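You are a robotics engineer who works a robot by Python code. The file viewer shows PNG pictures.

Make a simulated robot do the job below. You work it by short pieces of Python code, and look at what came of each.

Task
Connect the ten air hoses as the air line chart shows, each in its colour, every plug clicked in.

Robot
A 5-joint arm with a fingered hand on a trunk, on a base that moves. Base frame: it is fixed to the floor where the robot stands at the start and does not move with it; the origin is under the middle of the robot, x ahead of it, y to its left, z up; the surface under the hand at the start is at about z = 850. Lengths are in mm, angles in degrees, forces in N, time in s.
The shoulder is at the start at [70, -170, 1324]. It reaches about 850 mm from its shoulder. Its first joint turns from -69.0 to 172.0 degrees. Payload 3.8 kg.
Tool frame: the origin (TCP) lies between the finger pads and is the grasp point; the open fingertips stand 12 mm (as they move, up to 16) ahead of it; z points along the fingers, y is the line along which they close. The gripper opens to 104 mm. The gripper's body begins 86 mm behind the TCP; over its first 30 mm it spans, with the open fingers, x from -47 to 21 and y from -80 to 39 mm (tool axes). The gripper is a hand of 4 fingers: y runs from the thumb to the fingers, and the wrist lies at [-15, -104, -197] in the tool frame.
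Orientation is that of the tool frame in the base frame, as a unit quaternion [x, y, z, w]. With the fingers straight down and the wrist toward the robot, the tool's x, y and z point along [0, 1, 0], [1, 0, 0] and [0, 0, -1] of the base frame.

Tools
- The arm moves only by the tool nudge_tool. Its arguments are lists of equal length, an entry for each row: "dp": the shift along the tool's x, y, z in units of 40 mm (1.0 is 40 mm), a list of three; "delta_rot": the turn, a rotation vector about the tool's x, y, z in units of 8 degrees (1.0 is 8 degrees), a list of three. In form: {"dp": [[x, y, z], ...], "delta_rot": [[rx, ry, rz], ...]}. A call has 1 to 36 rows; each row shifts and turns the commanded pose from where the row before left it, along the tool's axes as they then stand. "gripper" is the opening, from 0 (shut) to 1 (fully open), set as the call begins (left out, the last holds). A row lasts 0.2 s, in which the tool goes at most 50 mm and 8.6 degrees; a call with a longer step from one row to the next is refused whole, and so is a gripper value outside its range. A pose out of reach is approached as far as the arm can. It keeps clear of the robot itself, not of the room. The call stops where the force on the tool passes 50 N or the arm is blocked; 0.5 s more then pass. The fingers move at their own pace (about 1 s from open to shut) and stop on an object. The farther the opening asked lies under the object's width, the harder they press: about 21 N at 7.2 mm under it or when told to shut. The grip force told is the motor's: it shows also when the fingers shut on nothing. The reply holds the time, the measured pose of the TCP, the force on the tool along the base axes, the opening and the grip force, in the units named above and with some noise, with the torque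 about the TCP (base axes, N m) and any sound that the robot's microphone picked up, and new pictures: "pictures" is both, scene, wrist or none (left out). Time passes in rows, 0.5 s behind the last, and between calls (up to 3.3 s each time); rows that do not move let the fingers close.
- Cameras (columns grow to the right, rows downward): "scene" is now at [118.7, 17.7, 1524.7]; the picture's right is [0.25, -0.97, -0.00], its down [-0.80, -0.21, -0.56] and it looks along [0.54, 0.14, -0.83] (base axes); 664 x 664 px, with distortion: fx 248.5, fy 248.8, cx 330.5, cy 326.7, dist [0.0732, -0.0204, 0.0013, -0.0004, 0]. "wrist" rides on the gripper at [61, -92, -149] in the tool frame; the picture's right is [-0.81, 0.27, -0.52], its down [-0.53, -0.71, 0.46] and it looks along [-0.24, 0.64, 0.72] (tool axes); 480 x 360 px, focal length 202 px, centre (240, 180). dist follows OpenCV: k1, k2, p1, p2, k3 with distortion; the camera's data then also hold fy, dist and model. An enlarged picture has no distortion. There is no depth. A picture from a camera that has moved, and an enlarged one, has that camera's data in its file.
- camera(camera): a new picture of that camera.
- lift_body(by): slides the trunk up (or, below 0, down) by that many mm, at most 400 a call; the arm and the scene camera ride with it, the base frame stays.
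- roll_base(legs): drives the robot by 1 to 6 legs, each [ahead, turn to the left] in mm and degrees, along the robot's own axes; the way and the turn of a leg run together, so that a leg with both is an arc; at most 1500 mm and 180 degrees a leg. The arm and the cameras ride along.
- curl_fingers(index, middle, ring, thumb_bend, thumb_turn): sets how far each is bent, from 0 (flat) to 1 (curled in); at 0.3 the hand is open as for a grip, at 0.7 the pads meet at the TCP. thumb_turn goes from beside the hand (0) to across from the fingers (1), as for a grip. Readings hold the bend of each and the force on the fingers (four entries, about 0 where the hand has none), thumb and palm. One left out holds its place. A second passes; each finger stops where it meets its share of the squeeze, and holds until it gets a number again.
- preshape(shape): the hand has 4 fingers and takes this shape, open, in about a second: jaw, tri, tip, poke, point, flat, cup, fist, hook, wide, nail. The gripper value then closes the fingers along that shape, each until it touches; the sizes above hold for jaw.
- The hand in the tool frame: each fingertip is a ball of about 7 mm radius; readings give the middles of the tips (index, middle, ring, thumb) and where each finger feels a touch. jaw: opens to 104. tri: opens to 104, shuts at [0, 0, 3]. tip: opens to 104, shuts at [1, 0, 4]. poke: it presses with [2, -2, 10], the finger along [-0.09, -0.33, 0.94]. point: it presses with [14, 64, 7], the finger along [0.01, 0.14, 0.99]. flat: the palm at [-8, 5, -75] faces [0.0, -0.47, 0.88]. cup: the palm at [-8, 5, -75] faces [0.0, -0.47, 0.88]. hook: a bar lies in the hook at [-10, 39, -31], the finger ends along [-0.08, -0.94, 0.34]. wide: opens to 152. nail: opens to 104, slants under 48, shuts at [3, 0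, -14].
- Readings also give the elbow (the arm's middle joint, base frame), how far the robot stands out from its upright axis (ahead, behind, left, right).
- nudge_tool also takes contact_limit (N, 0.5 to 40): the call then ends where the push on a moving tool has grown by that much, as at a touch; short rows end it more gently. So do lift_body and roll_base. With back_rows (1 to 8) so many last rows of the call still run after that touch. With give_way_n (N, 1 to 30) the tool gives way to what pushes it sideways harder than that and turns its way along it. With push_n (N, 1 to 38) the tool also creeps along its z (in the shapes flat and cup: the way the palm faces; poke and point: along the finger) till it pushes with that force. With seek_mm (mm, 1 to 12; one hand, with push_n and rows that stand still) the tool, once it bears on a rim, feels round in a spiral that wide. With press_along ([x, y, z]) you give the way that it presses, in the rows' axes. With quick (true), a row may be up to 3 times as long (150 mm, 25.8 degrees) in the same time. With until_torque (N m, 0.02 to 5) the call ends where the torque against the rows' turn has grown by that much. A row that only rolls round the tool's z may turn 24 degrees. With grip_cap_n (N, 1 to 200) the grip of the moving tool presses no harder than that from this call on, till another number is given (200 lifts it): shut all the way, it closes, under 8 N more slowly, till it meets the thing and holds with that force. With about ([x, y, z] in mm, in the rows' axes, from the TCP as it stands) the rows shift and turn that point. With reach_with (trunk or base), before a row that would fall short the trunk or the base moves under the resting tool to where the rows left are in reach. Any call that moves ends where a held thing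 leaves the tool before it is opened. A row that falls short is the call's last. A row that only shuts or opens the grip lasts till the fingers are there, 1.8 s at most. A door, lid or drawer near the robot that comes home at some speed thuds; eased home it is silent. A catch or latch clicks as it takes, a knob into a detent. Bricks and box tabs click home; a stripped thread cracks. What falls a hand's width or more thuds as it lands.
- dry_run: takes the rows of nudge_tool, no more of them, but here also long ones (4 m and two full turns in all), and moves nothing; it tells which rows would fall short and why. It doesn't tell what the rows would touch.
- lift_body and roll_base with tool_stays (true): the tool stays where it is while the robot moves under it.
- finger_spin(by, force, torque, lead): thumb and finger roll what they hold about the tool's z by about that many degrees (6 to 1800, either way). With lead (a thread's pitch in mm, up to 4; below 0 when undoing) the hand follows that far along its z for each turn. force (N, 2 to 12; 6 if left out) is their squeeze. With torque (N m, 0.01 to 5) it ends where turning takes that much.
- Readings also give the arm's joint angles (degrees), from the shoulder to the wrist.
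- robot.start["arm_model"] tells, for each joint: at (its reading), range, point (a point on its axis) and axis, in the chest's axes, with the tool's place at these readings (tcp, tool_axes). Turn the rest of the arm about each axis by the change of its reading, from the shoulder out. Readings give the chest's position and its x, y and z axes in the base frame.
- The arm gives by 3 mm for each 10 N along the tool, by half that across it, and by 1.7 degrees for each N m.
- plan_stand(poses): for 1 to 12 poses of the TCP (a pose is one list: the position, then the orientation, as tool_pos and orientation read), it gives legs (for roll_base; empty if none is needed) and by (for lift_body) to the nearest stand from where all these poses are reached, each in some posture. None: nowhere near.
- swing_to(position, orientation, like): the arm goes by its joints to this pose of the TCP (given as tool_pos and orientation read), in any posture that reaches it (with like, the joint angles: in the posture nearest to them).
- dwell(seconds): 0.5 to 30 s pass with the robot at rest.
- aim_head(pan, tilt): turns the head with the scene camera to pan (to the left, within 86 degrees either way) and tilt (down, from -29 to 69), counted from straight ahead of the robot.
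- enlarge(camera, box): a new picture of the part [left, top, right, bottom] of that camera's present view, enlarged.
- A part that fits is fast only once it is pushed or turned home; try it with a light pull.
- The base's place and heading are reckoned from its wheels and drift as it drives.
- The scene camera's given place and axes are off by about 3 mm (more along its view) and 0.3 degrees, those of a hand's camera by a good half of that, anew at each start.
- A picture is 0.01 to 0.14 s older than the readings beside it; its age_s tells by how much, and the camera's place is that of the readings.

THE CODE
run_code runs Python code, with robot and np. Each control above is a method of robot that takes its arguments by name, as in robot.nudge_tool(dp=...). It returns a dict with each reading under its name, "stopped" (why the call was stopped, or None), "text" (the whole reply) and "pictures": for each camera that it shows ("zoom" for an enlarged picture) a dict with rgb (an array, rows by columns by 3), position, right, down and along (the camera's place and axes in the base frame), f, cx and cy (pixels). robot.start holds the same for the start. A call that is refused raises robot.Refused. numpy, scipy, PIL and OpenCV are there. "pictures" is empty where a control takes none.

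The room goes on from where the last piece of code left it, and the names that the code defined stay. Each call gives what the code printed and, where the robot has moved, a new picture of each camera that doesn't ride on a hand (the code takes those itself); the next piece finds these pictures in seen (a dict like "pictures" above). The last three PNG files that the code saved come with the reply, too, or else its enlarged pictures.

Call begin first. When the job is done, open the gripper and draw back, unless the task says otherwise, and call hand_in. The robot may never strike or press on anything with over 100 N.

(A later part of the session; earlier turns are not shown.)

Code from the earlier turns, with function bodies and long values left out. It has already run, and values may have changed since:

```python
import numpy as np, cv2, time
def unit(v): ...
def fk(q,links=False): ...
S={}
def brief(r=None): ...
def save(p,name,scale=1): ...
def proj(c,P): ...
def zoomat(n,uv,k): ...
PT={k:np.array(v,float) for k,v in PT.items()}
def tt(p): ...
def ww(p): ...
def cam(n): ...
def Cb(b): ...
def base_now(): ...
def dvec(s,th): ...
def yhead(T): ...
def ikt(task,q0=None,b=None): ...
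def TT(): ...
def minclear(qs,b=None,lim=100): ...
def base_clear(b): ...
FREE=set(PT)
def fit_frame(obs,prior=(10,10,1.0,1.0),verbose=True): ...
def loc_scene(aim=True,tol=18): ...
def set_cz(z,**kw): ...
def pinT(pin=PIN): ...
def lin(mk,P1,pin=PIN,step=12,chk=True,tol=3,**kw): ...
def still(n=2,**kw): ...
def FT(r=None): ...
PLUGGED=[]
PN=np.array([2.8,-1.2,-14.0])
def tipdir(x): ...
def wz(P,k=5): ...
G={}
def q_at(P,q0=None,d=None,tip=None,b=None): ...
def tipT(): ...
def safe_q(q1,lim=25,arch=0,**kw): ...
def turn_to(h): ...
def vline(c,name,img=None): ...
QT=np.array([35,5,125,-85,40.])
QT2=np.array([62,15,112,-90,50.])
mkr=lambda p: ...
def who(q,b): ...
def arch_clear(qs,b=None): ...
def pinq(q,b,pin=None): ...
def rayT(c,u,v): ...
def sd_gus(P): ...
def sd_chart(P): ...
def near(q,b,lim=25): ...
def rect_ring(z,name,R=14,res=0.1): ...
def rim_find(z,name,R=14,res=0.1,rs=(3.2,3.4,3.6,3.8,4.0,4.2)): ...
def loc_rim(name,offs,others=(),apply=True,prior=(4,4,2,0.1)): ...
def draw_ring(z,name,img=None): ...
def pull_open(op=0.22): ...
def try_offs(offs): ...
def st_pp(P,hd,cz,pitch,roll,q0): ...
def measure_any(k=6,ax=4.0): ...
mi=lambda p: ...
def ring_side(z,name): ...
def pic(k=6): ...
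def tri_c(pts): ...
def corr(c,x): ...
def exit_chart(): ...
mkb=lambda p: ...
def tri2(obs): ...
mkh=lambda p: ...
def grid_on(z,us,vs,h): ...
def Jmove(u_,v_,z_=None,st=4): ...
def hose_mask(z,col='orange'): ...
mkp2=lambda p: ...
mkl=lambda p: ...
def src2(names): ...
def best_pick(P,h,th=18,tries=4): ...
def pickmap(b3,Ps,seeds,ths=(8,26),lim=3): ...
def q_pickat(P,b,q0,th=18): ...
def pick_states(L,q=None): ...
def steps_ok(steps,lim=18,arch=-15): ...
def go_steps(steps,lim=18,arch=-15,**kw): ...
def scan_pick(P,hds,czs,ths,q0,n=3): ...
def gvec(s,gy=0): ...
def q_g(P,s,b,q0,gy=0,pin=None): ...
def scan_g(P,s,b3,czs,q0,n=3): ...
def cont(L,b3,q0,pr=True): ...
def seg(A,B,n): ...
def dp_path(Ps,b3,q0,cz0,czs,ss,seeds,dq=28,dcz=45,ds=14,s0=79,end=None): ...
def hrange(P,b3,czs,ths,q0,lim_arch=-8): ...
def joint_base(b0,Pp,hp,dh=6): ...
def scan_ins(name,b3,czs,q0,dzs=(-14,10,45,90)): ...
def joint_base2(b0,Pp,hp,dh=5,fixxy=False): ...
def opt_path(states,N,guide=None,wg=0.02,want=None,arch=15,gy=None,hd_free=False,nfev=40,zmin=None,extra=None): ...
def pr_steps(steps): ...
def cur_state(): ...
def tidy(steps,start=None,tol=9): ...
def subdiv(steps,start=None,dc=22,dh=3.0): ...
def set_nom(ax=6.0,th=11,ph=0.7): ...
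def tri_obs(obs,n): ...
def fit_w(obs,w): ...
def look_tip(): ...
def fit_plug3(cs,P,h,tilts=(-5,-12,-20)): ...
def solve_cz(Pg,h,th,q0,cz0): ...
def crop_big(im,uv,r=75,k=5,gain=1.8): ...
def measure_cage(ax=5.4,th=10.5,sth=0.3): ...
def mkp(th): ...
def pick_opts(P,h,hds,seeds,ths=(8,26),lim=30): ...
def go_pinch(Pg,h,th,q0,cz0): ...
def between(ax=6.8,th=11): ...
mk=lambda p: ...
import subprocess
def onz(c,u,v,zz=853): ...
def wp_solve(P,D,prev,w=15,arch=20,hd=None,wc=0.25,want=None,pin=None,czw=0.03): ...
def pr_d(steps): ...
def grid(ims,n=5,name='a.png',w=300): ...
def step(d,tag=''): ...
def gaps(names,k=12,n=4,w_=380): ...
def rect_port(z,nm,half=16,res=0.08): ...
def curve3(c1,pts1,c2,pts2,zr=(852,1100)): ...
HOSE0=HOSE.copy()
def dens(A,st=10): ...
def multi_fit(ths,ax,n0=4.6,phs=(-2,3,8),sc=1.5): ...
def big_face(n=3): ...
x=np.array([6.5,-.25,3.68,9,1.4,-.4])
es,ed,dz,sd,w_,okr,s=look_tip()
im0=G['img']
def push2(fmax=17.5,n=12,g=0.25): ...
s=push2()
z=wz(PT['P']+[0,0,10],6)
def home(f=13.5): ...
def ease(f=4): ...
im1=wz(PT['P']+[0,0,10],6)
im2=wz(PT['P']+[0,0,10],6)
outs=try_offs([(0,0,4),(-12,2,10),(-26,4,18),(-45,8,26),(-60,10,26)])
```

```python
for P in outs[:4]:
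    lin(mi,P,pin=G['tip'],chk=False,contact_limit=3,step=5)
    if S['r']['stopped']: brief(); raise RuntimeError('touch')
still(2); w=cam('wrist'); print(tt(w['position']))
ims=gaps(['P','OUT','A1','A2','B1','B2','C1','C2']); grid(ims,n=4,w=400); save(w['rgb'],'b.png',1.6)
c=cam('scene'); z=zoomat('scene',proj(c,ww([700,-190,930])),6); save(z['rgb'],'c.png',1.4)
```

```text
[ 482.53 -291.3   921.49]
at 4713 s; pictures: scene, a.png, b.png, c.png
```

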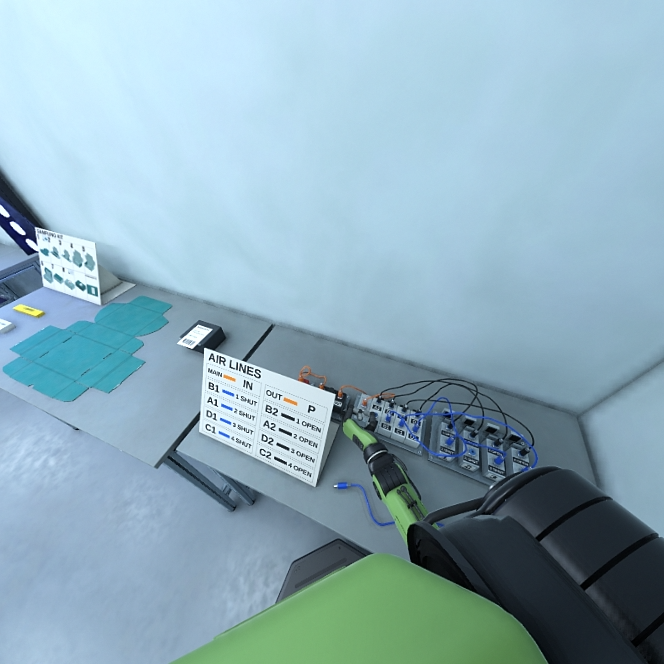

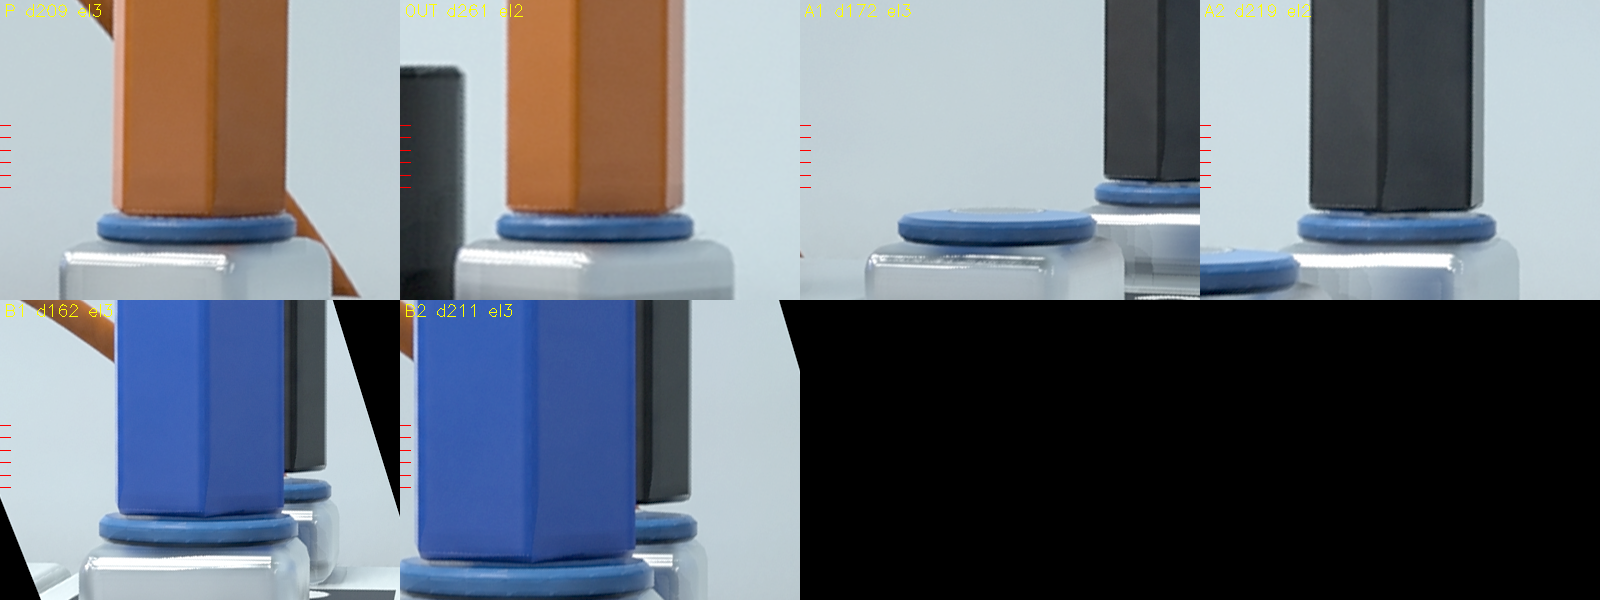

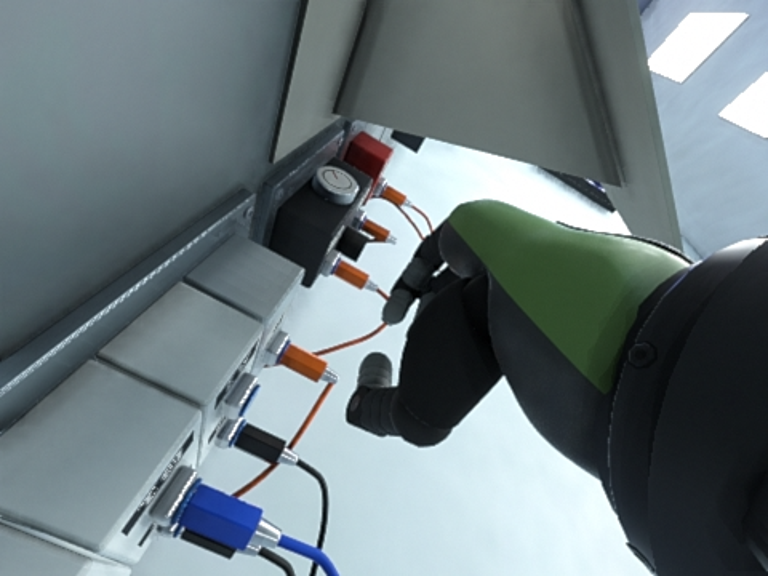

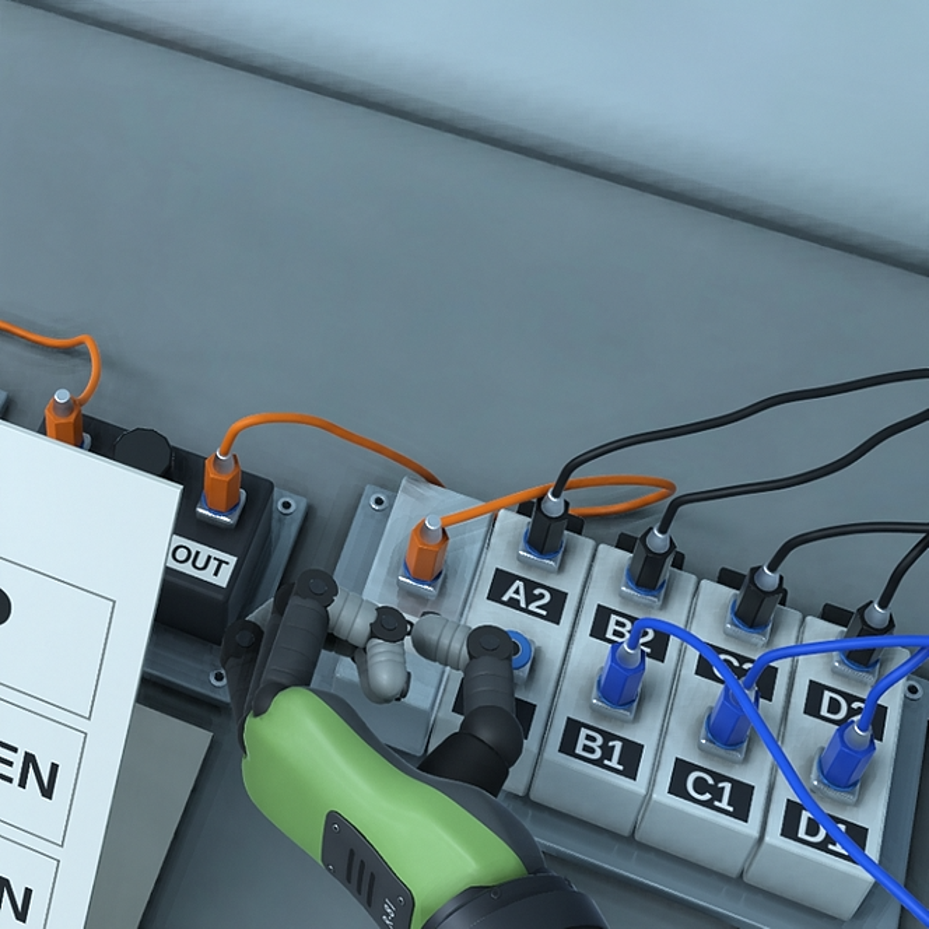

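```python
print(subprocess.run("cd /workdir/runs/start0; for i in $(seq 36 56); do echo -n \"lib$i: \"; grep -ho '^def [a-z_0-9A-Z]*' lib$i.py | cut -c5- | tr '\\n' ' '; echo; done",shell=True,capture_output=True,text=True).stdout)
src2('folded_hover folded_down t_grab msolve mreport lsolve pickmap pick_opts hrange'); print(HOSE0[::5].round(0)); print(QT,QT2)
```

```text
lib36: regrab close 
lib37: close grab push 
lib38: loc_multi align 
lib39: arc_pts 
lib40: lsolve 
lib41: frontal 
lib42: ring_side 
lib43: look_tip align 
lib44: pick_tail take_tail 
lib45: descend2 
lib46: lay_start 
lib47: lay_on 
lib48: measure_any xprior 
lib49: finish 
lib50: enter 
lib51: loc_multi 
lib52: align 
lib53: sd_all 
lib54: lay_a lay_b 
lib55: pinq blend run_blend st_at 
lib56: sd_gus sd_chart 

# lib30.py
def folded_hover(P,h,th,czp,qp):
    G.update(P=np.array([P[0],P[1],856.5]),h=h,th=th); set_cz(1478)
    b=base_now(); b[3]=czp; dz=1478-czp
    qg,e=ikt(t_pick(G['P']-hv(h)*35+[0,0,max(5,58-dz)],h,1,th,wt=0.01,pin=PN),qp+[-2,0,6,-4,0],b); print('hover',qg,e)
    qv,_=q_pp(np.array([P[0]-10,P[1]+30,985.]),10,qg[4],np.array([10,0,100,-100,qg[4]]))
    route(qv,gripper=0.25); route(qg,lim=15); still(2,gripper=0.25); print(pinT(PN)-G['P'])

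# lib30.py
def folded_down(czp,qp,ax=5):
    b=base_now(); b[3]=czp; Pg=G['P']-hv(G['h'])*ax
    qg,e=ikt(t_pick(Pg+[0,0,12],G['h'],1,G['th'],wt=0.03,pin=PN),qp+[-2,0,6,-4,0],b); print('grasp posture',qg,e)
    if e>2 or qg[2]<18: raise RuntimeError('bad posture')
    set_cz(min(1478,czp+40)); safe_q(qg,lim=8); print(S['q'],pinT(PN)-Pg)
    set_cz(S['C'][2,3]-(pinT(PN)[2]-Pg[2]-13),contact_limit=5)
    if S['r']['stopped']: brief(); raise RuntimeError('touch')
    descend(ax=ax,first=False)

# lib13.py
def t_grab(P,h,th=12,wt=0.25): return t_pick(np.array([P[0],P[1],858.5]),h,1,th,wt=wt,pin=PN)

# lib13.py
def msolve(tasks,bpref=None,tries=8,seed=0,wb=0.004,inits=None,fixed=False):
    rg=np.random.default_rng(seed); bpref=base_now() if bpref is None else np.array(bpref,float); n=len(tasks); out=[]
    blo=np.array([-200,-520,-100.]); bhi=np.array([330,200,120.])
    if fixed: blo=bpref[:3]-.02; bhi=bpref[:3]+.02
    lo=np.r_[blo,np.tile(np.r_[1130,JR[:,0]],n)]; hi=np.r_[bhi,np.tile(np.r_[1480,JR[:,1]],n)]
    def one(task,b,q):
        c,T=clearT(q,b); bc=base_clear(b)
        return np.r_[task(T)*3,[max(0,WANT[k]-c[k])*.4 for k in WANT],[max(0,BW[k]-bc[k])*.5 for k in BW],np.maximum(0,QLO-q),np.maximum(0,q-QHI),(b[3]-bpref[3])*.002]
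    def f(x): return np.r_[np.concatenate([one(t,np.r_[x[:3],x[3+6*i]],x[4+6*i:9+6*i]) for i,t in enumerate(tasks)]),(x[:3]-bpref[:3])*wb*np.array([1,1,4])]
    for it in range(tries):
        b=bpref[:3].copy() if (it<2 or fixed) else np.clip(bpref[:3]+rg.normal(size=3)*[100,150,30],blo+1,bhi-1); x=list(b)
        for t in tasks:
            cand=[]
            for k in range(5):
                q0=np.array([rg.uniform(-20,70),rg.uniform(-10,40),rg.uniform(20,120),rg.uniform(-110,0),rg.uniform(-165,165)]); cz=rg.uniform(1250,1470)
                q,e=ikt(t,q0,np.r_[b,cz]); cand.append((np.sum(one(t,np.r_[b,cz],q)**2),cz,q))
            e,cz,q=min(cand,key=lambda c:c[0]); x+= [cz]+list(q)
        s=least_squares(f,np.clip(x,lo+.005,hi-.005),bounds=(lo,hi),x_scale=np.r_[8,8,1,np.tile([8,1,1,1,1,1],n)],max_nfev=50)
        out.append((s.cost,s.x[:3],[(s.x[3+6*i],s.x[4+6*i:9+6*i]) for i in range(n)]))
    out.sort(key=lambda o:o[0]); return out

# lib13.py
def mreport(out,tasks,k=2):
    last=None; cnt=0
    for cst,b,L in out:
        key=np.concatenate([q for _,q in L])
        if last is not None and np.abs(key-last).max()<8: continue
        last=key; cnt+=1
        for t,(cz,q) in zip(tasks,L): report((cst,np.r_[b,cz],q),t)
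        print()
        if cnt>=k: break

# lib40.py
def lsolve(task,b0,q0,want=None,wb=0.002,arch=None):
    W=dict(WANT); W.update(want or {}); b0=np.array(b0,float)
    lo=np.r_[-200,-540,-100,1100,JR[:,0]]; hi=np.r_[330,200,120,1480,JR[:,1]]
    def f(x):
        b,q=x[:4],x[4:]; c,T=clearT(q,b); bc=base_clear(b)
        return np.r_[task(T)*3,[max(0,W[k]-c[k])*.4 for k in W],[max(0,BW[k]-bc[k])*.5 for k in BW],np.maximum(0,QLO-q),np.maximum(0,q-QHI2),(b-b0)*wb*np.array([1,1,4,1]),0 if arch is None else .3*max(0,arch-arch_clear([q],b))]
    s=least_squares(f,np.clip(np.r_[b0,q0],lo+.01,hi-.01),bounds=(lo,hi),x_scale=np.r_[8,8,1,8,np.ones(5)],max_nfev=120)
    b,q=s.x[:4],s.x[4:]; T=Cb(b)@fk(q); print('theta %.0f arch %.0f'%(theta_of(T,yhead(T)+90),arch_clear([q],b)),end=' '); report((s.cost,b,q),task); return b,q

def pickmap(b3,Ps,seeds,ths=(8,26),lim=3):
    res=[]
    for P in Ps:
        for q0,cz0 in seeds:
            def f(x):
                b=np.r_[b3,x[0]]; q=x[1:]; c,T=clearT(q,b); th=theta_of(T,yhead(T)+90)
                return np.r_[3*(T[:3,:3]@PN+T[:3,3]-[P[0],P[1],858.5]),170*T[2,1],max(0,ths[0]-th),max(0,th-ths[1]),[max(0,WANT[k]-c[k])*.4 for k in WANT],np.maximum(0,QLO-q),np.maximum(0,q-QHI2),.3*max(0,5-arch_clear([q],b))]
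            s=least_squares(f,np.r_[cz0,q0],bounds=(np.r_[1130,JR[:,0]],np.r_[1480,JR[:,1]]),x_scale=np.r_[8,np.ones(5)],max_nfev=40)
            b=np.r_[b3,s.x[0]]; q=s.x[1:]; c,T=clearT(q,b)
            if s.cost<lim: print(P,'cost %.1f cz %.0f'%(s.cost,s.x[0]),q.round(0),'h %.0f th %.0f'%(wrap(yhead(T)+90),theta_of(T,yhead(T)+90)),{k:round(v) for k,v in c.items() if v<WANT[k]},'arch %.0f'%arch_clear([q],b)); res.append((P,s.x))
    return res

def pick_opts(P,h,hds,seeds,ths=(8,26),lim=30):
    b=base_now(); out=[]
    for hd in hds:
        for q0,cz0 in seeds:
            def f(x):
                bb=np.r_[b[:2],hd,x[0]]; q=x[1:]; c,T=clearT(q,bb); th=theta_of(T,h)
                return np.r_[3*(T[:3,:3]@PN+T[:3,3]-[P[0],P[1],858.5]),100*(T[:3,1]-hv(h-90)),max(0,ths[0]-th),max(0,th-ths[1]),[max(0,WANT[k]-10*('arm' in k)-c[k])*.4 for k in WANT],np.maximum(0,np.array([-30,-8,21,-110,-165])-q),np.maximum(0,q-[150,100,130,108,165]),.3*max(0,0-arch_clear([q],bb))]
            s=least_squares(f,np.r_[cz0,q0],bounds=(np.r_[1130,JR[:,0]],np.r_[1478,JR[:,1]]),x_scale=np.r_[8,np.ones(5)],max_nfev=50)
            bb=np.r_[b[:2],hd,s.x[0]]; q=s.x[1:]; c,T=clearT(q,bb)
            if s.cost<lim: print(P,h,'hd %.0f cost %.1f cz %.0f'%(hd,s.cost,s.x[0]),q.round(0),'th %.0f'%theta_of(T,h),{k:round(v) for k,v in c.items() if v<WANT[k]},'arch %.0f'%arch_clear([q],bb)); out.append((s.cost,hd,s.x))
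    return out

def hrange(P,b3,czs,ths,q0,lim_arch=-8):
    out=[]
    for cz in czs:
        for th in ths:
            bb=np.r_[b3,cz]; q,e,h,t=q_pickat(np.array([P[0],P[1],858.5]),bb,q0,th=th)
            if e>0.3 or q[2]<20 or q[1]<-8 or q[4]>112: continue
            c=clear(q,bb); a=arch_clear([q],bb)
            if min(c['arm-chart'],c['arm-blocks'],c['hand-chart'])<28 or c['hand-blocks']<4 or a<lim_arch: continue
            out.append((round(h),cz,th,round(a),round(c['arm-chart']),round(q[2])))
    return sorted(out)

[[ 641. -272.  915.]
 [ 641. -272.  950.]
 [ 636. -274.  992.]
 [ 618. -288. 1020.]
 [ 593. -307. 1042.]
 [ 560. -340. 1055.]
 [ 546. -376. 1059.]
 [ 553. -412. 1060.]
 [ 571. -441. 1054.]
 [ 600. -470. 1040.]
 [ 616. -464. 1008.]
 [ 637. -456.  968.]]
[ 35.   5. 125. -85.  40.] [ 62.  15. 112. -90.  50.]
at 4713 s; pictures: none, as the robot has not moved
```

```python
CAMP=np.array([61,-92,-149.]); set_nom(6,10.5,0)
def q_cam(Pc,hd,cz,q0,th=10.5):
    b=base_now(); b[2:]=hd,cz; d=dvec(1,th)
    q,e=ikt(lambda T:np.r_[T[:3,:3]@CAMP+T[:3,3]-Pc,30*(T[:3,:3]@d-[0,0,-1])],np.array(q0,float),b); T=Cb(b)@fk(q)
    return q,e,b,T
print({k:v.round(0).tolist() for k,v in PT.items()})
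for Pc in ([450,-420,916],[440,-500,916],[430,-620,916],[430,-700,916]):
    for hd in (42.6,30,15,0,-15):
        for cz in (1478,1400):
            q,e,b,T=q_cam(np.array(Pc,float),hd,cz,S['q'])
            if e<1 and q[1]>-8: print(Pc,hd,cz,q.round(0),'yh %.0f'%yhead(T),'pinch',pinq(q,b).round(0),minclear([q],b,lim=40),round(arch_clear([q],b)),round(min(base_clear(b).values())))
```

```text
{'OUT': [660.0, -102.0, 911.0], 'P': [662.0, -188.0, 911.0], 'A1': [641.0, -230.0, 911.0], 'A2': [691.0, -230.0, 911.0], 'B1': [641.0, -272.0, 911.0], 'B2': [691.0, -272.0, 911.0], 'C1': [641.0, -314.0, 911.0], 'C2': [691.0, -314.0, 911.0], 'D1': [641.0, -356.0, 911.0], 'D2': [691.0, -356.0, 911.0], '1S': [641.0, -452.0, 911.0], '1O': [691.0, -452.0, 911.0], '2S': [641.0, -515.0, 911.0], '2O': [691.0, -515.0, 911.0], '3S': [641.0, -578.0, 911.0], '3O': [691.0, -578.0, 911.0], '4S': [641.0, -641.0, 911.0], '4O': [691.0, -641.0, 911.0], 'IN': [660.0, -32.0, 911.0], 'MAIN': [660.0, 48.0, 911.0]}
[450, -420, 916] 42.6 1478 [-34.  19.  86.  31. -68.] yh 104 pinch [ 568. -298.  949.] {} 40 118
[450, -420, 916] 42.6 1400 [-43.  27. 106.  21. -64.] yh 111 pinch [ 551. -283.  949.] {} 53 118
[450, -420, 916] 30 1478 [-26.  12.  86.  22. -73.] yh 86 pinch [ 599. -339.  949.] {'hand-blocks': 25} 13 144
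[450, -420, 916] 30 1400 [-32.  17. 106.   9. -69.] yh 90 pinch [ 594. -330.  949.] {'hand-blocks': 32} 19 144
[450, -420, 916] 15 1478 [-17.   2.  82.  16. -82.] yh 68 pinch [ 617. -390.  949.] {'hand-blocks': -2, 'self': 2} -15 178
[450, -420, 916] 15 1400 [-22.   3. 103.   1. -81.] yh 68 pinch [ 617. -389.  949.] {'hand-blocks': -2, 'self': -1} -14 178
[440, -500, 916] 42.6 1478 [-41.  26.  81.  44. -64.] yh 110 pinch [ 543. -365.  949.] {} 61 118
[440, -500, 916] 42.6 1400 [-53.  38. 101.  39. -62.] yh 123 pinch [ 510. -345.  949.] {} 84 118
[440, -500, 916] 30 1478 [-32.  22.  83.  32. -65.] yh 92 pinch [ 581. -405.  949.] {} 32 144
[440, -500, 916] 30 1400 [-41.  31. 103.  23. -61.] yh 101 pinch [ 564. -385.  949.] {} 46 144
[440, -500, 916] 15 1478 [-21.  13.  83.  20. -71.] yh 70 pinch [ 605. -462.  949.] {'hand-blocks': 15} -2 178
[440, -500, 916] 15 1400 [-27.  18. 103.   7. -68.] yh 74 pinch [ 603. -453.  949.] {'hand-blocks': 21} 2 178
[440, -500, 916] 0 1478 [-12.   2.  78.  15. -82.] yh 53 pinch [ 609. -515.  949.] {'hand-blocks': 7, 'self': 20} -14 213
[440, -500, 916] 0 1400 [-17.   3.  99.  -1. -81.] yh 53 pinch [ 609. -514.  949.] {'hand-blocks': 6, 'self': 6} -14 213
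[430, -620, 916] 42.6 1478 [-46.  34.  65.  67. -61.] yh 117 pinch [ 516. -474.  949.] {} 84 118
[430, -620, 916] 42.6 1400 [-62.  46.  86.  65. -64.] yh 135 pinch [ 468. -455.  949.] {} 122 118
[430, -620, 916] 30 1478 [-37.  34.  71.  52. -57.] yh 100 pinch [ 554. -505.  949.] {} 56 144
[430, -620, 916] 30 1400 [-52.  47.  91.  51. -56.] yh 118 pinch [ 514. -472.  949.] {} 86 144
[430, -620, 916] 15 1478 [-25.  28.  75.  34. -58.] yh 76 pinch [ 591. -566.  949.] {'hand-blocks': 37} 16 178
[430, -620, 916] 15 1400 [-35.  39.  95.  27. -53.] yh 87 pinch [ 578. -536.  949.] {} 35 178
[430, -620, 916] 0 1478 [-12.  18.  74.  20. -66.] yh 54 pinch [ 599. -631.  949.] {'hand-blocks': 14} -4 213
[430, -620, 916] 0 1400 [-19.  24.  95.   7. -61.] yh 57 pinch [ 600. -621.  949.] {'hand-blocks': 13} -3 213
[430, -620, 916] -15 1478 [ -2.   6.  68.  15. -78.] yh 37 pinch [ 589. -680.  949.] {'hand-blocks': 11} -1 178
[430, -620, 916] -15 1400 [ -7.   7.  90.  -2. -76.] yh 37 pinch [ 589. -679.  949.] {'hand-blocks': 11} -1 178
[430, -700, 916] 42.6 1478 [-42.  36.  44.  84. -58.] yh 117 pinch [ 517. -555.  949.] {} 83 118
[430, -700, 916] 42.6 1400 [-62.  47.  70.  82. -64.] yh 135 pinch [ 466. -534.  949.] {} 124 118
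[430, -700, 916] 30 1478 [-36.  38.  55.  68. -53.] yh 102 pinch [ 550. -581.  949.] {} 59 144
[430, -700, 916] 30 1400 [-54.  51.  77.  69. -56.] yh 123 pinch [ 500. -545.  949.] {} 96 144
[430, -700, 916] 15 1478 [-24.  35.  63.  46. -51.] yh 78 pinch [ 589. -641.  949.] {'hand-blocks': 36} 19 178
[430, -700, 916] 15 1400 [-37.  48.  84.  45. -47.] yh 95 pinch [ 565. -597.  949.] {} 47 178
[430, -700, 916] 0 1478 [ -9.  26.  64.  27. -58.] yh 53 pinch [ 599. -714.  949.] {'hand-blocks': 20} 8 213
[430, -700, 916] 0 1400 [-18.  35.  86.  16. -51.] yh 59 pinch [ 600. -695.  949.] {'hand-blocks': 17} 4 213
[430, -700, 916] -15 1478 [  4.  14.  59.  19. -70.] yh 35 pinch [ 586. -767.  949.] {} 55 178
[430, -700, 916] -15 1400 [ -3.  18.  82.   2. -66.] yh 36 pinch [ 587. -763.  949.] {} 52 178
at 4713 s; pictures: none, as the robot has not moved
```

```python
def go_cam(Pc,n=3):
    P0=pinT(CAMP); q=S['q']; b=base_now()
    for i in range(1,n+1):
        q,e,_,T=q_cam(P0+(np.array(Pc,float)-P0)*i/n,b[2],b[3],q)
        if e>2: raise RuntimeError('ik')
        safe_q(q,lim=25,arch=10,step=15,contact_limit=4)
    still(2); print('cam',pinT(CAMP).round(0),S['q'])
go_cam([455,-340,918],2); go_cam([450,-430,916]); ims=gaps(['A2','B1','B2','C1','C2','D1','D2'])
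go_cam([445,-490,916],2); ims+=gaps(['B2','C2','D2','1S','1O']); grid(ims,n=4,w=400)
```

```text
cam [ 457. -343.  919.] [-27.   10.6  88.5  20.3 -74. ]
cam [ 450. -429.  915.] [-35.2  20.2  86.9  31.2 -67. ]
cam [ 445. -488.  915.] [-40.1  26.   82.9  41.7 -63.8]
at 4725 s; pictures: scene, a.png
```

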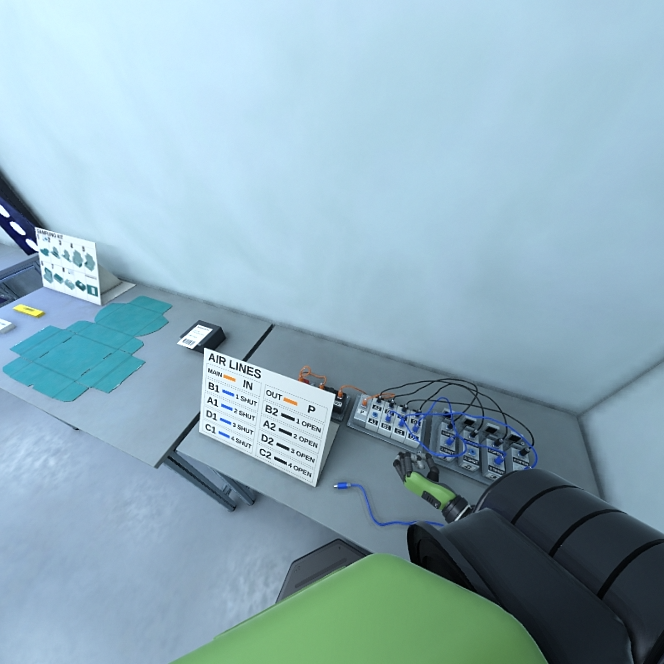

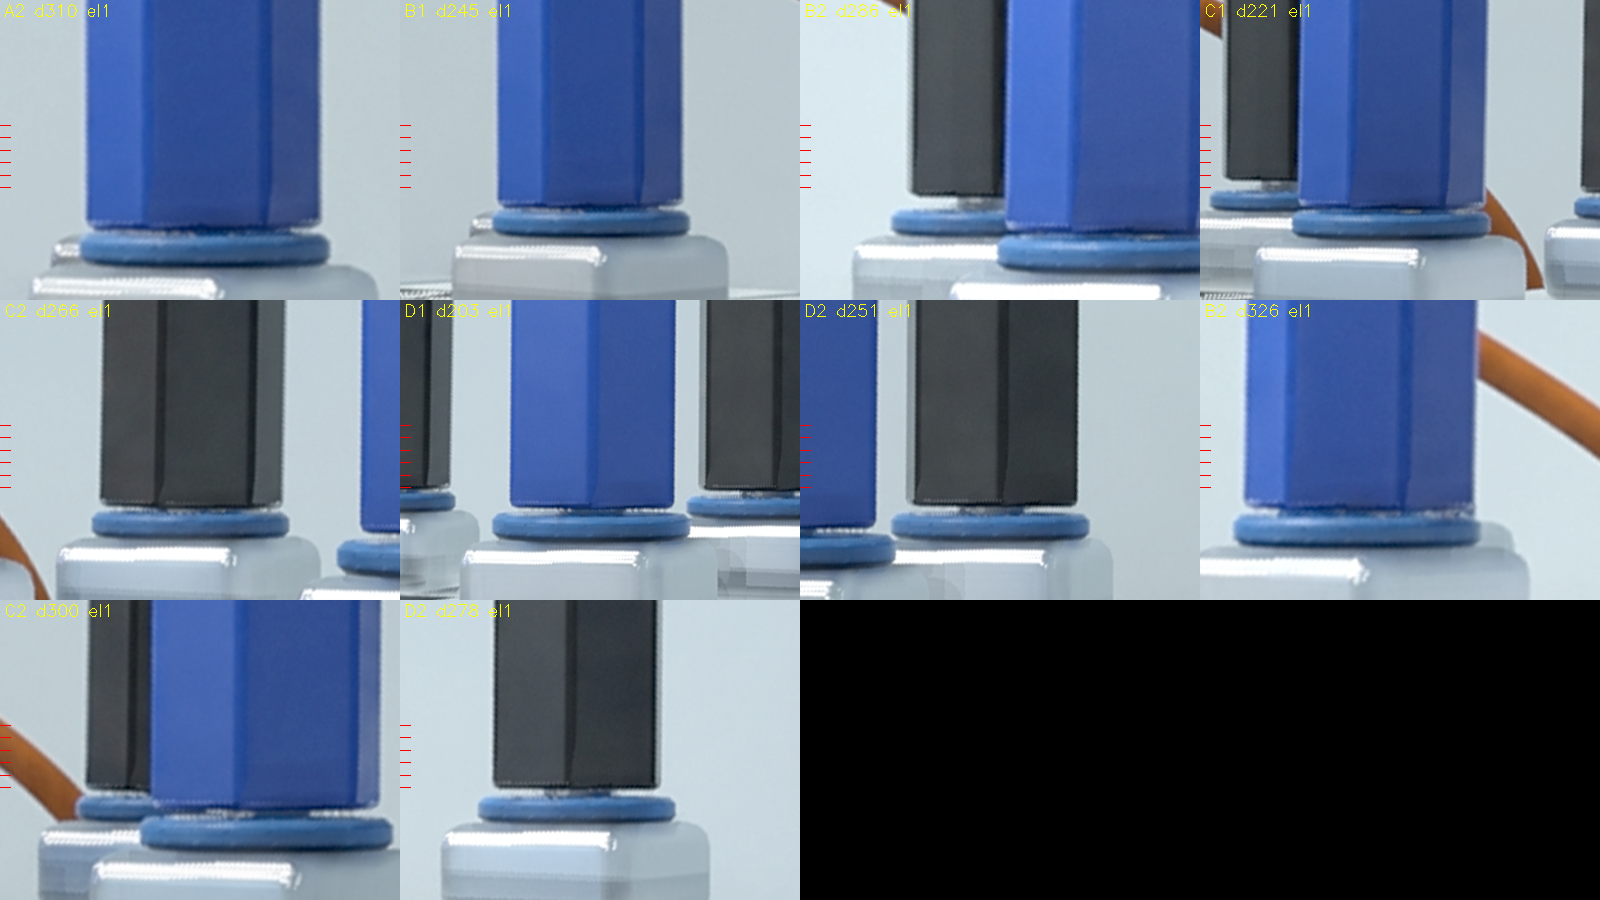

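```python
go_cam([440,-570,916],2); ims=gaps(['1S','1O','2O'])
go_cam([435,-650,916],2); ims+=gaps(['1S','1O','2O','3S','3O'])
go_cam([432,-730,916],2); ims+=gaps(['2O','3S','3O','4S','4O']); grid(ims,n=4,w=400); w=cam('wrist'); save(w['rgb'],'b.png',1.8)
```

```text
cam [ 442. -570.  916.] [-45.2  32.4  74.9  55.7 -61.1]
cam [ 436. -649.  917.] [-46.   35.7  60.4  72.1 -59.2]
cam [ 435. -728.  917.] [-39.3  36.4  35.2  90.9 -55.9]
at 4739 s; pictures: scene, a.png, b.png
```

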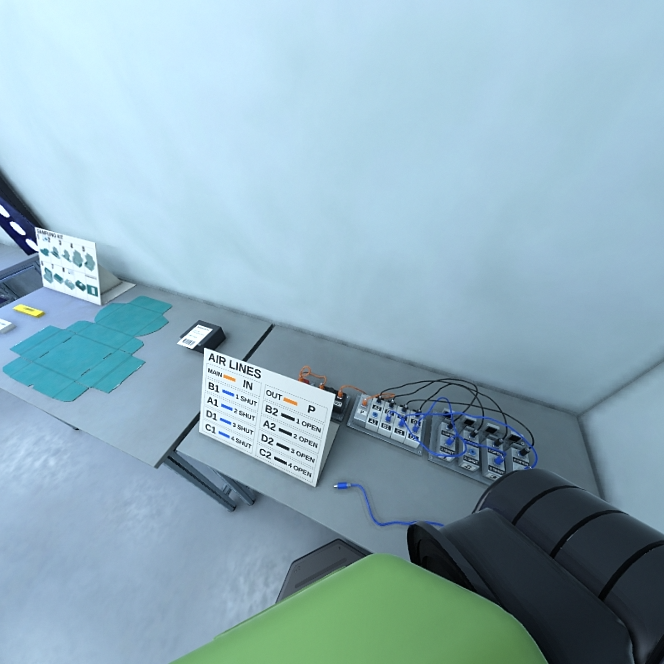

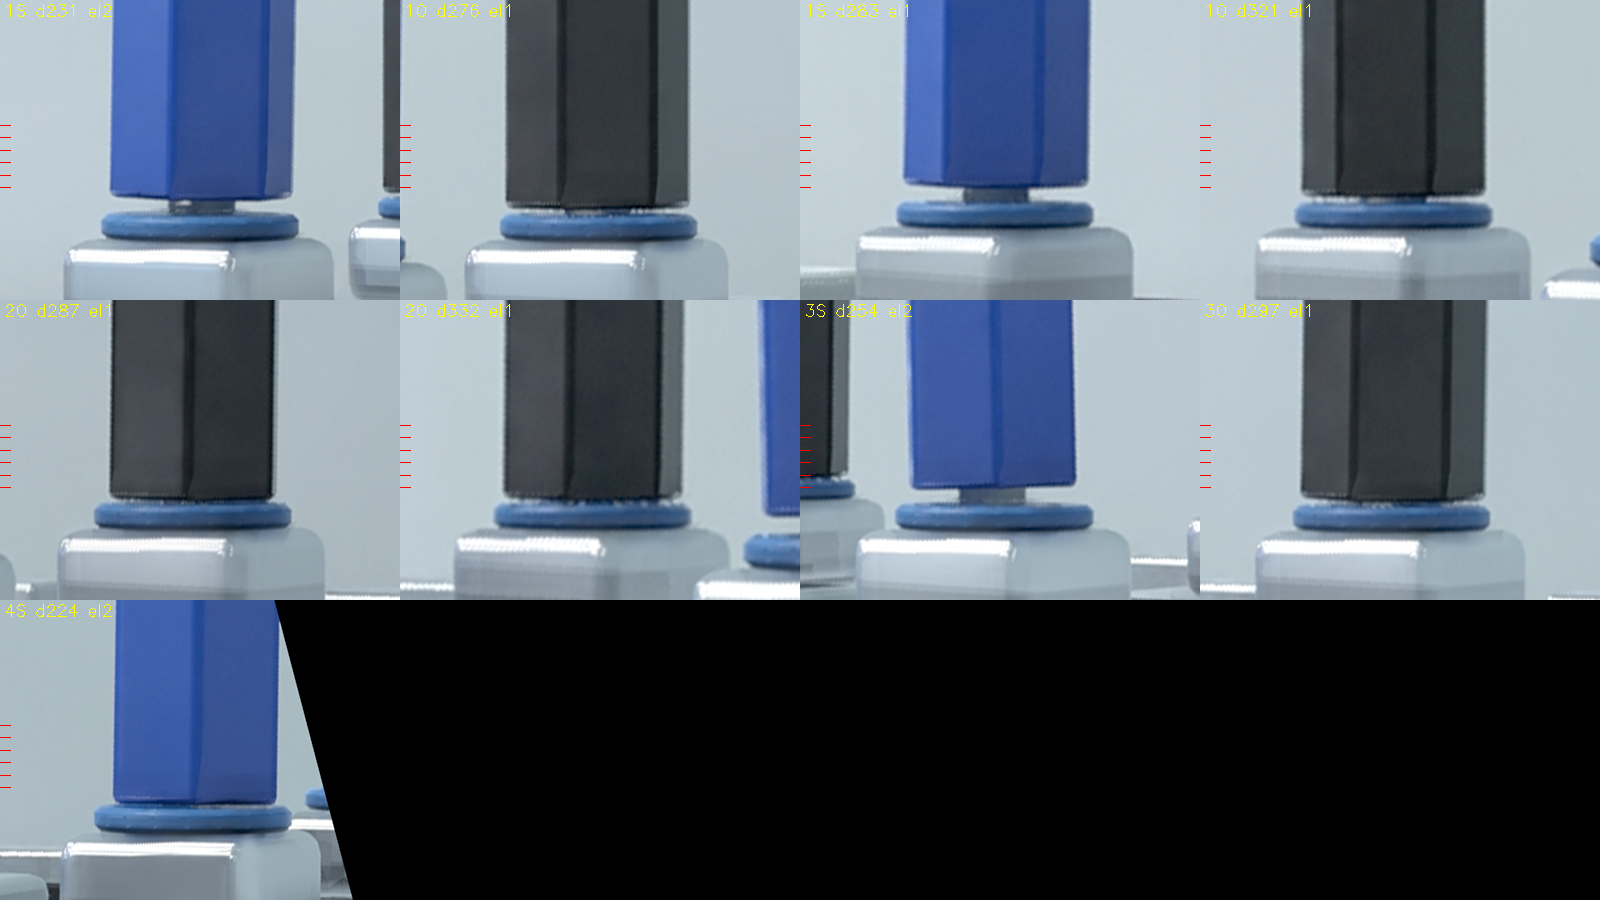

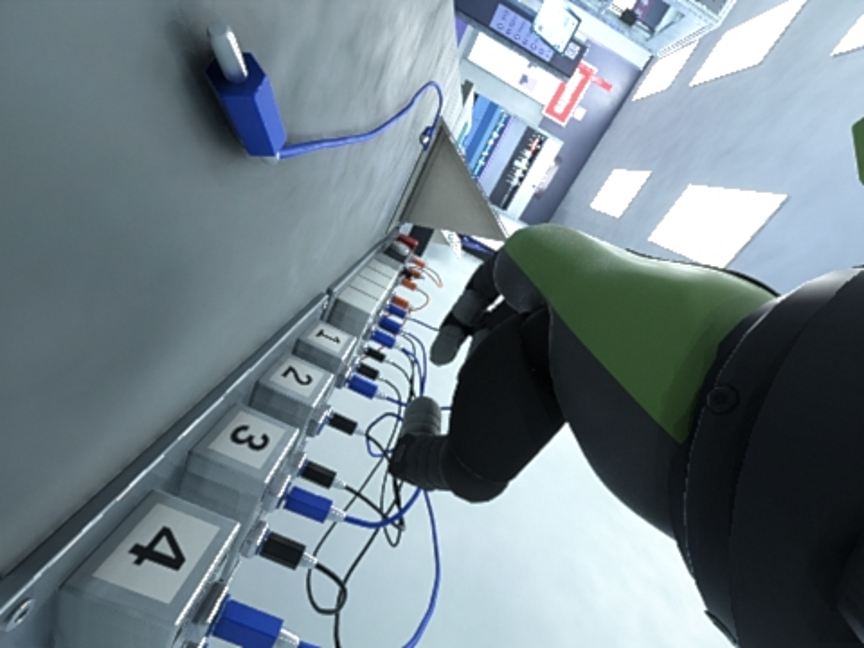

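```python
set_nom(5.5,10.5,0.5); b=base_now()
for nm in ('3S','1S'):
    for hd in (42.65,30,20):
        print(nm,hd); scan_ins(nm,np.r_[b[:2],hd],(1478,1440),[-25,30,65,50,-58],dzs=(-13,5))
```

```text
3S 42.65
cz 1478: | -13 e0 yh101 ac397 hc407 ab111 hb-3 ar-28 [-17.  37.  13.  88. -49.] | 5 e0 yh107 ac415 hc414 ab116 hb-3 ar-31
cz 1440: | -13 e0 yh111 ac407 hc414 ab102 hb-3 ar-34 [-27.  42.  28.  86. -47.] | 5 e0 yh116 ac412 hc420 ab110 hb-3 ar-37
3S 30
cz 1478: | -13 e0 yh92 ac461 hc403 ab121 hb-3 ar-25 [-22.  36.  46.  60. -50.] | 5 e0 yh96 ac468 hc408 ab126 hb-3 ar-25
cz 1440: | -13 e0 yh99 ac450 hc406 ab113 hb-3 ar-27 [-28.  42.  55.  60. -47.] | 5 e0 yh103 ac453 hc412 ab119 hb-3 ar-29
3S 20
cz 1478: | -13 e0 yh78 ac467 hc398 ab138 hb-3 ar-30 [-19.  30.  61.  41. -55.] | 5 e0 yh81 ac475 hc402 ab144 hb-3 ar-28
cz 1440: | -13 e0 yh83 ac475 hc399 ab132 hb-3 ar-27 [-24.  36.  70.  38. -51.] | 5 e0 yh86 ac479 hc404 ab137 hb-3 ar-25
1S 42.65
cz 1478: | -13 e0 yh109 ac426 hc289 ab86 hb-3 ar-32 [-29.  35.  54.  60. -53.] | 5 e0 yh112 ac432 hc296 ab84 hb-3 ar-35
cz 1440: | -13 e0 yh116 ac415 hc294 ab66 hb-3 ar-37 [-35.  42.  62.  61. -51.] | 5 e0 yh120 ac418 hc302 ab61 hb-3 ar-40
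1S 30
cz 1478: | -13 e0 yh90 ac379 hc279 ab122 hb-3 ar-24 [-24.  27.  69.  38. -59.] | 5 e0 yh92 ac386 hc285 ab128 hb-3 ar-25
cz 1440: | -13 e0 yh95 ac394 hc281 ab114 hb-3 ar-25 [-29.  33.  79.  35. -55.] | 5 e0 yh98 ac402 hc287 ab116 hb-3 ar-26
1S 20
cz 1478: | -13 e0 yh75 ac329 hc275 ab141 hb-3 ar-32 [-17.  16.  74.  25. -69.] | 5 e0 yh76 ac333 hc280 ab148 hb-3 ar-31
cz 1440: | -13 e0 yh77 ac336 hc275 ab139 hb-3 ar-30 [-21.  19.  85.  18. -66.] | 5 e0 yh78 ac340 hc281 ab146 hb-3 ar-30
at 4739 s; pictures: none, as the robot has not moved
```

```python
go_cam([440,-540,930],4); turn_to(30); print(base_now(),pinT(PN))
b=base_now(); q=S['q']
for o in ((-70,0,25),(-55,-25,50),(-55,20,50),(-60,-50,35),(-40,0,30)):
    q,e=q_at(PT['2S']+np.array(o,float),q); print(o,q.round(0),round(e,1),'yh %.0f'%yhead(Cb(b)@fk(q)),minclear([q],lim=35),round(arch_clear([q]))); who(q,b)
```

```text
cam [ 441. -541.  930.] [-46.1  32.   82.4  49.3 -61.9]
[ 130.05 -306.13   29.85 1473.02] [ 499.53 -481.74  961.54]
(-70, 0, 25) [-39.  39.  74.  53. -54.] 0.0 yh 105 {} 40
     []
(-55, -25, 50) [-40.  46.  71.  59. -50.] 0.0 yh 111 {} 21
     []
(-55, 20, 50) [-40.  43.  80.  49. -52.] 0.0 yh 108 {} 23
     []
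(-60, -50, 35) [-38.  44.  64.  64. -50.] 0.0 yh 108 {} 28
     []
(-40, 0, 30) [-36.  41.  73.  51. -52.] 0.0 yh 104 {} 11
     []
at 4750 s; pictures: scene
```

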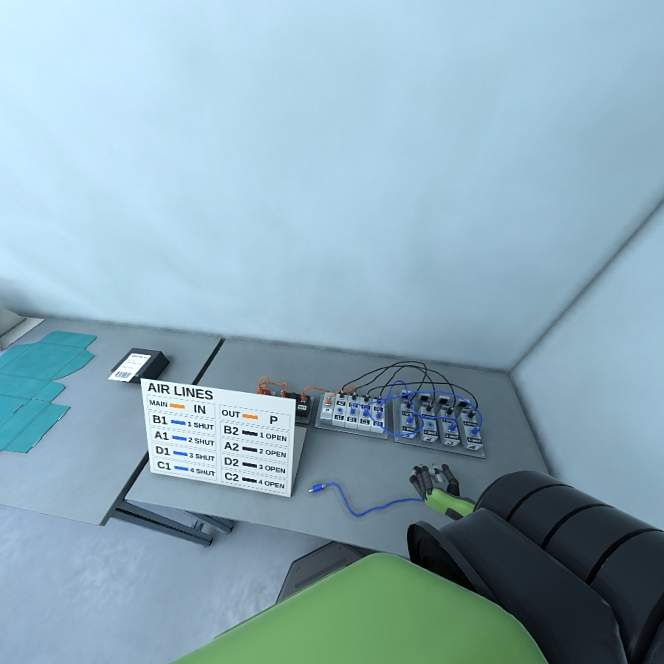

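```python
print(FREE); c=loc_scene(); set_cz(1478)
OFF=[(-70,10,25),(-55,20,55),(-60,-20,55),(-60,-45,35),(-40,-5,30)]
ims=loc_rim('2S',OFF,apply=False); grid(ims)
c=cam('scene'); z=zoomat('scene',proj(c,ww([640,-440,960])),5); save(z['rgb'],'b.png',1.5)
```

```text
{'A1', '2S'}
frame: n 2 shift [ 1.51 -0.05  0.01  0.01] rms 0.04
(-70, 10, 25) 2S [-2.1 -0.4] s 0.11 r 3.6 cam [-192. -128.   26.]
(-55, 20, 55) 2S [-2.   0.2] s 0.33 r 3.6 cam [-169. -124.   57.]
(-60, -20, 55) 2S [-1.4  0.9] s 0.31 r 3.6 cam [-160. -166.   55.]
(-60, -45, 35) 2S [0.2 2.4] s 0.15 r 3.6 cam [-166. -182.   37.]
(-40, -5, 30) 2S [-1.  1.] s 0.17 r 3.6 cam [-160. -132.   30.]
at 4762 s; pictures: scene, a.png, b.png
```

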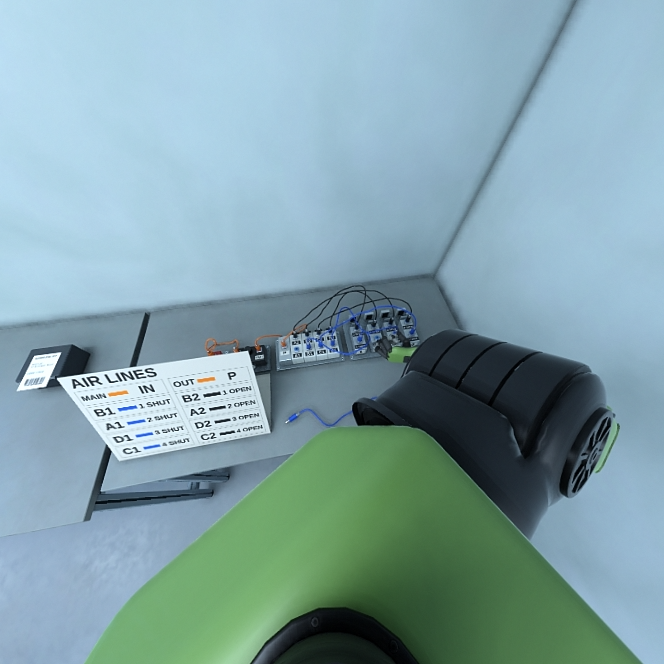

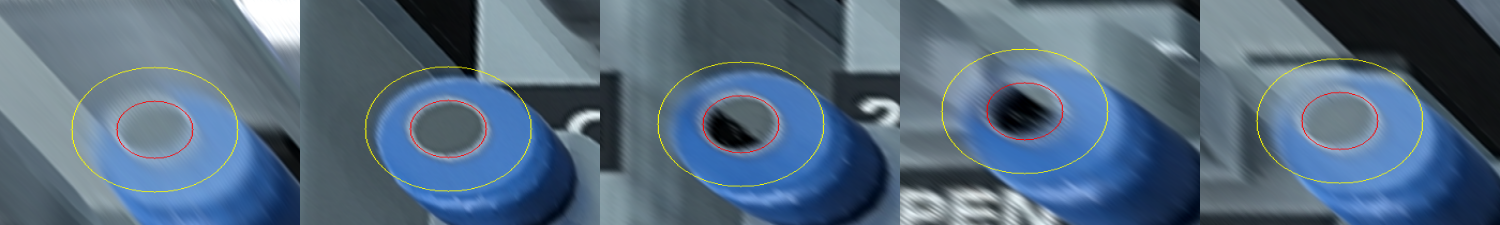

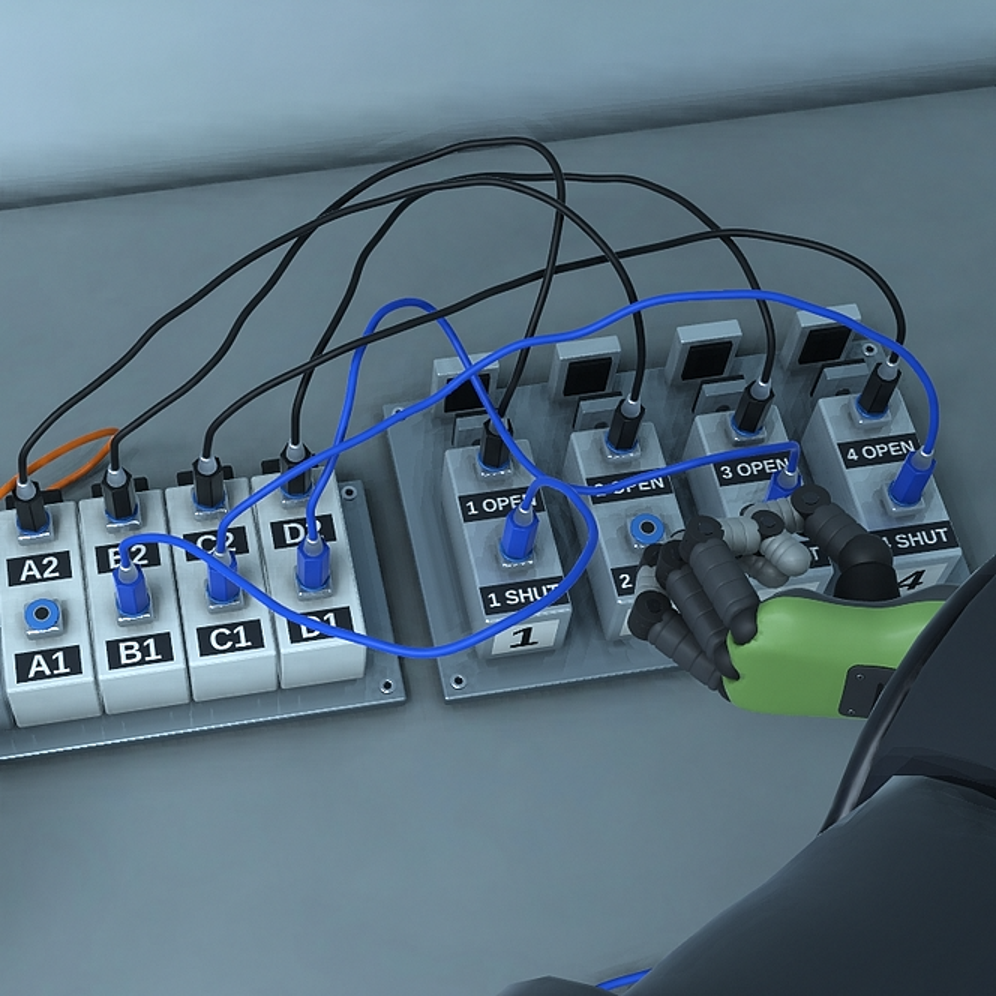

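```python
fit_frame(G['obs'],prior=(3,3,1,0.05)); still(3,gripper=0.25)
def near_plug(nm,back=32,dz=-11.5):
    G['port']=nm; q,e=q_at(PT[nm]+[0,0,dz],S['q']); T=Cb(base_now())@fk(q); hd=unit(np.cross([0,0,-1],T[:3,1])); G['hd']=hd
    for P in (PT[nm]-hd*55+[0,0,15],PT[nm]-hd*back+[0,0,dz]):
        lin(mi,P,pin=G['tip'],step=8,contact_limit=3)
        if S['r']['stopped']: brief(); raise RuntimeError('touch')
    still(2); z=wz(PT[nm]+[0,0,15],5); print(tipT()-PT[nm],S['q'],yhead(TT())); return vline(z,nm)
im=near_plug('3S'); save(im,'a.png',2)
```

```text
frame: n 5 shift [-1.14 -0.43  0.09 -0.  ] rms 0.13
[-32.35  -0.47 -10.86] [-26.5  36.2  48.6  62.9 -51.7] 94.98678208386468
at 4768 s; pictures: scene, a.png
```

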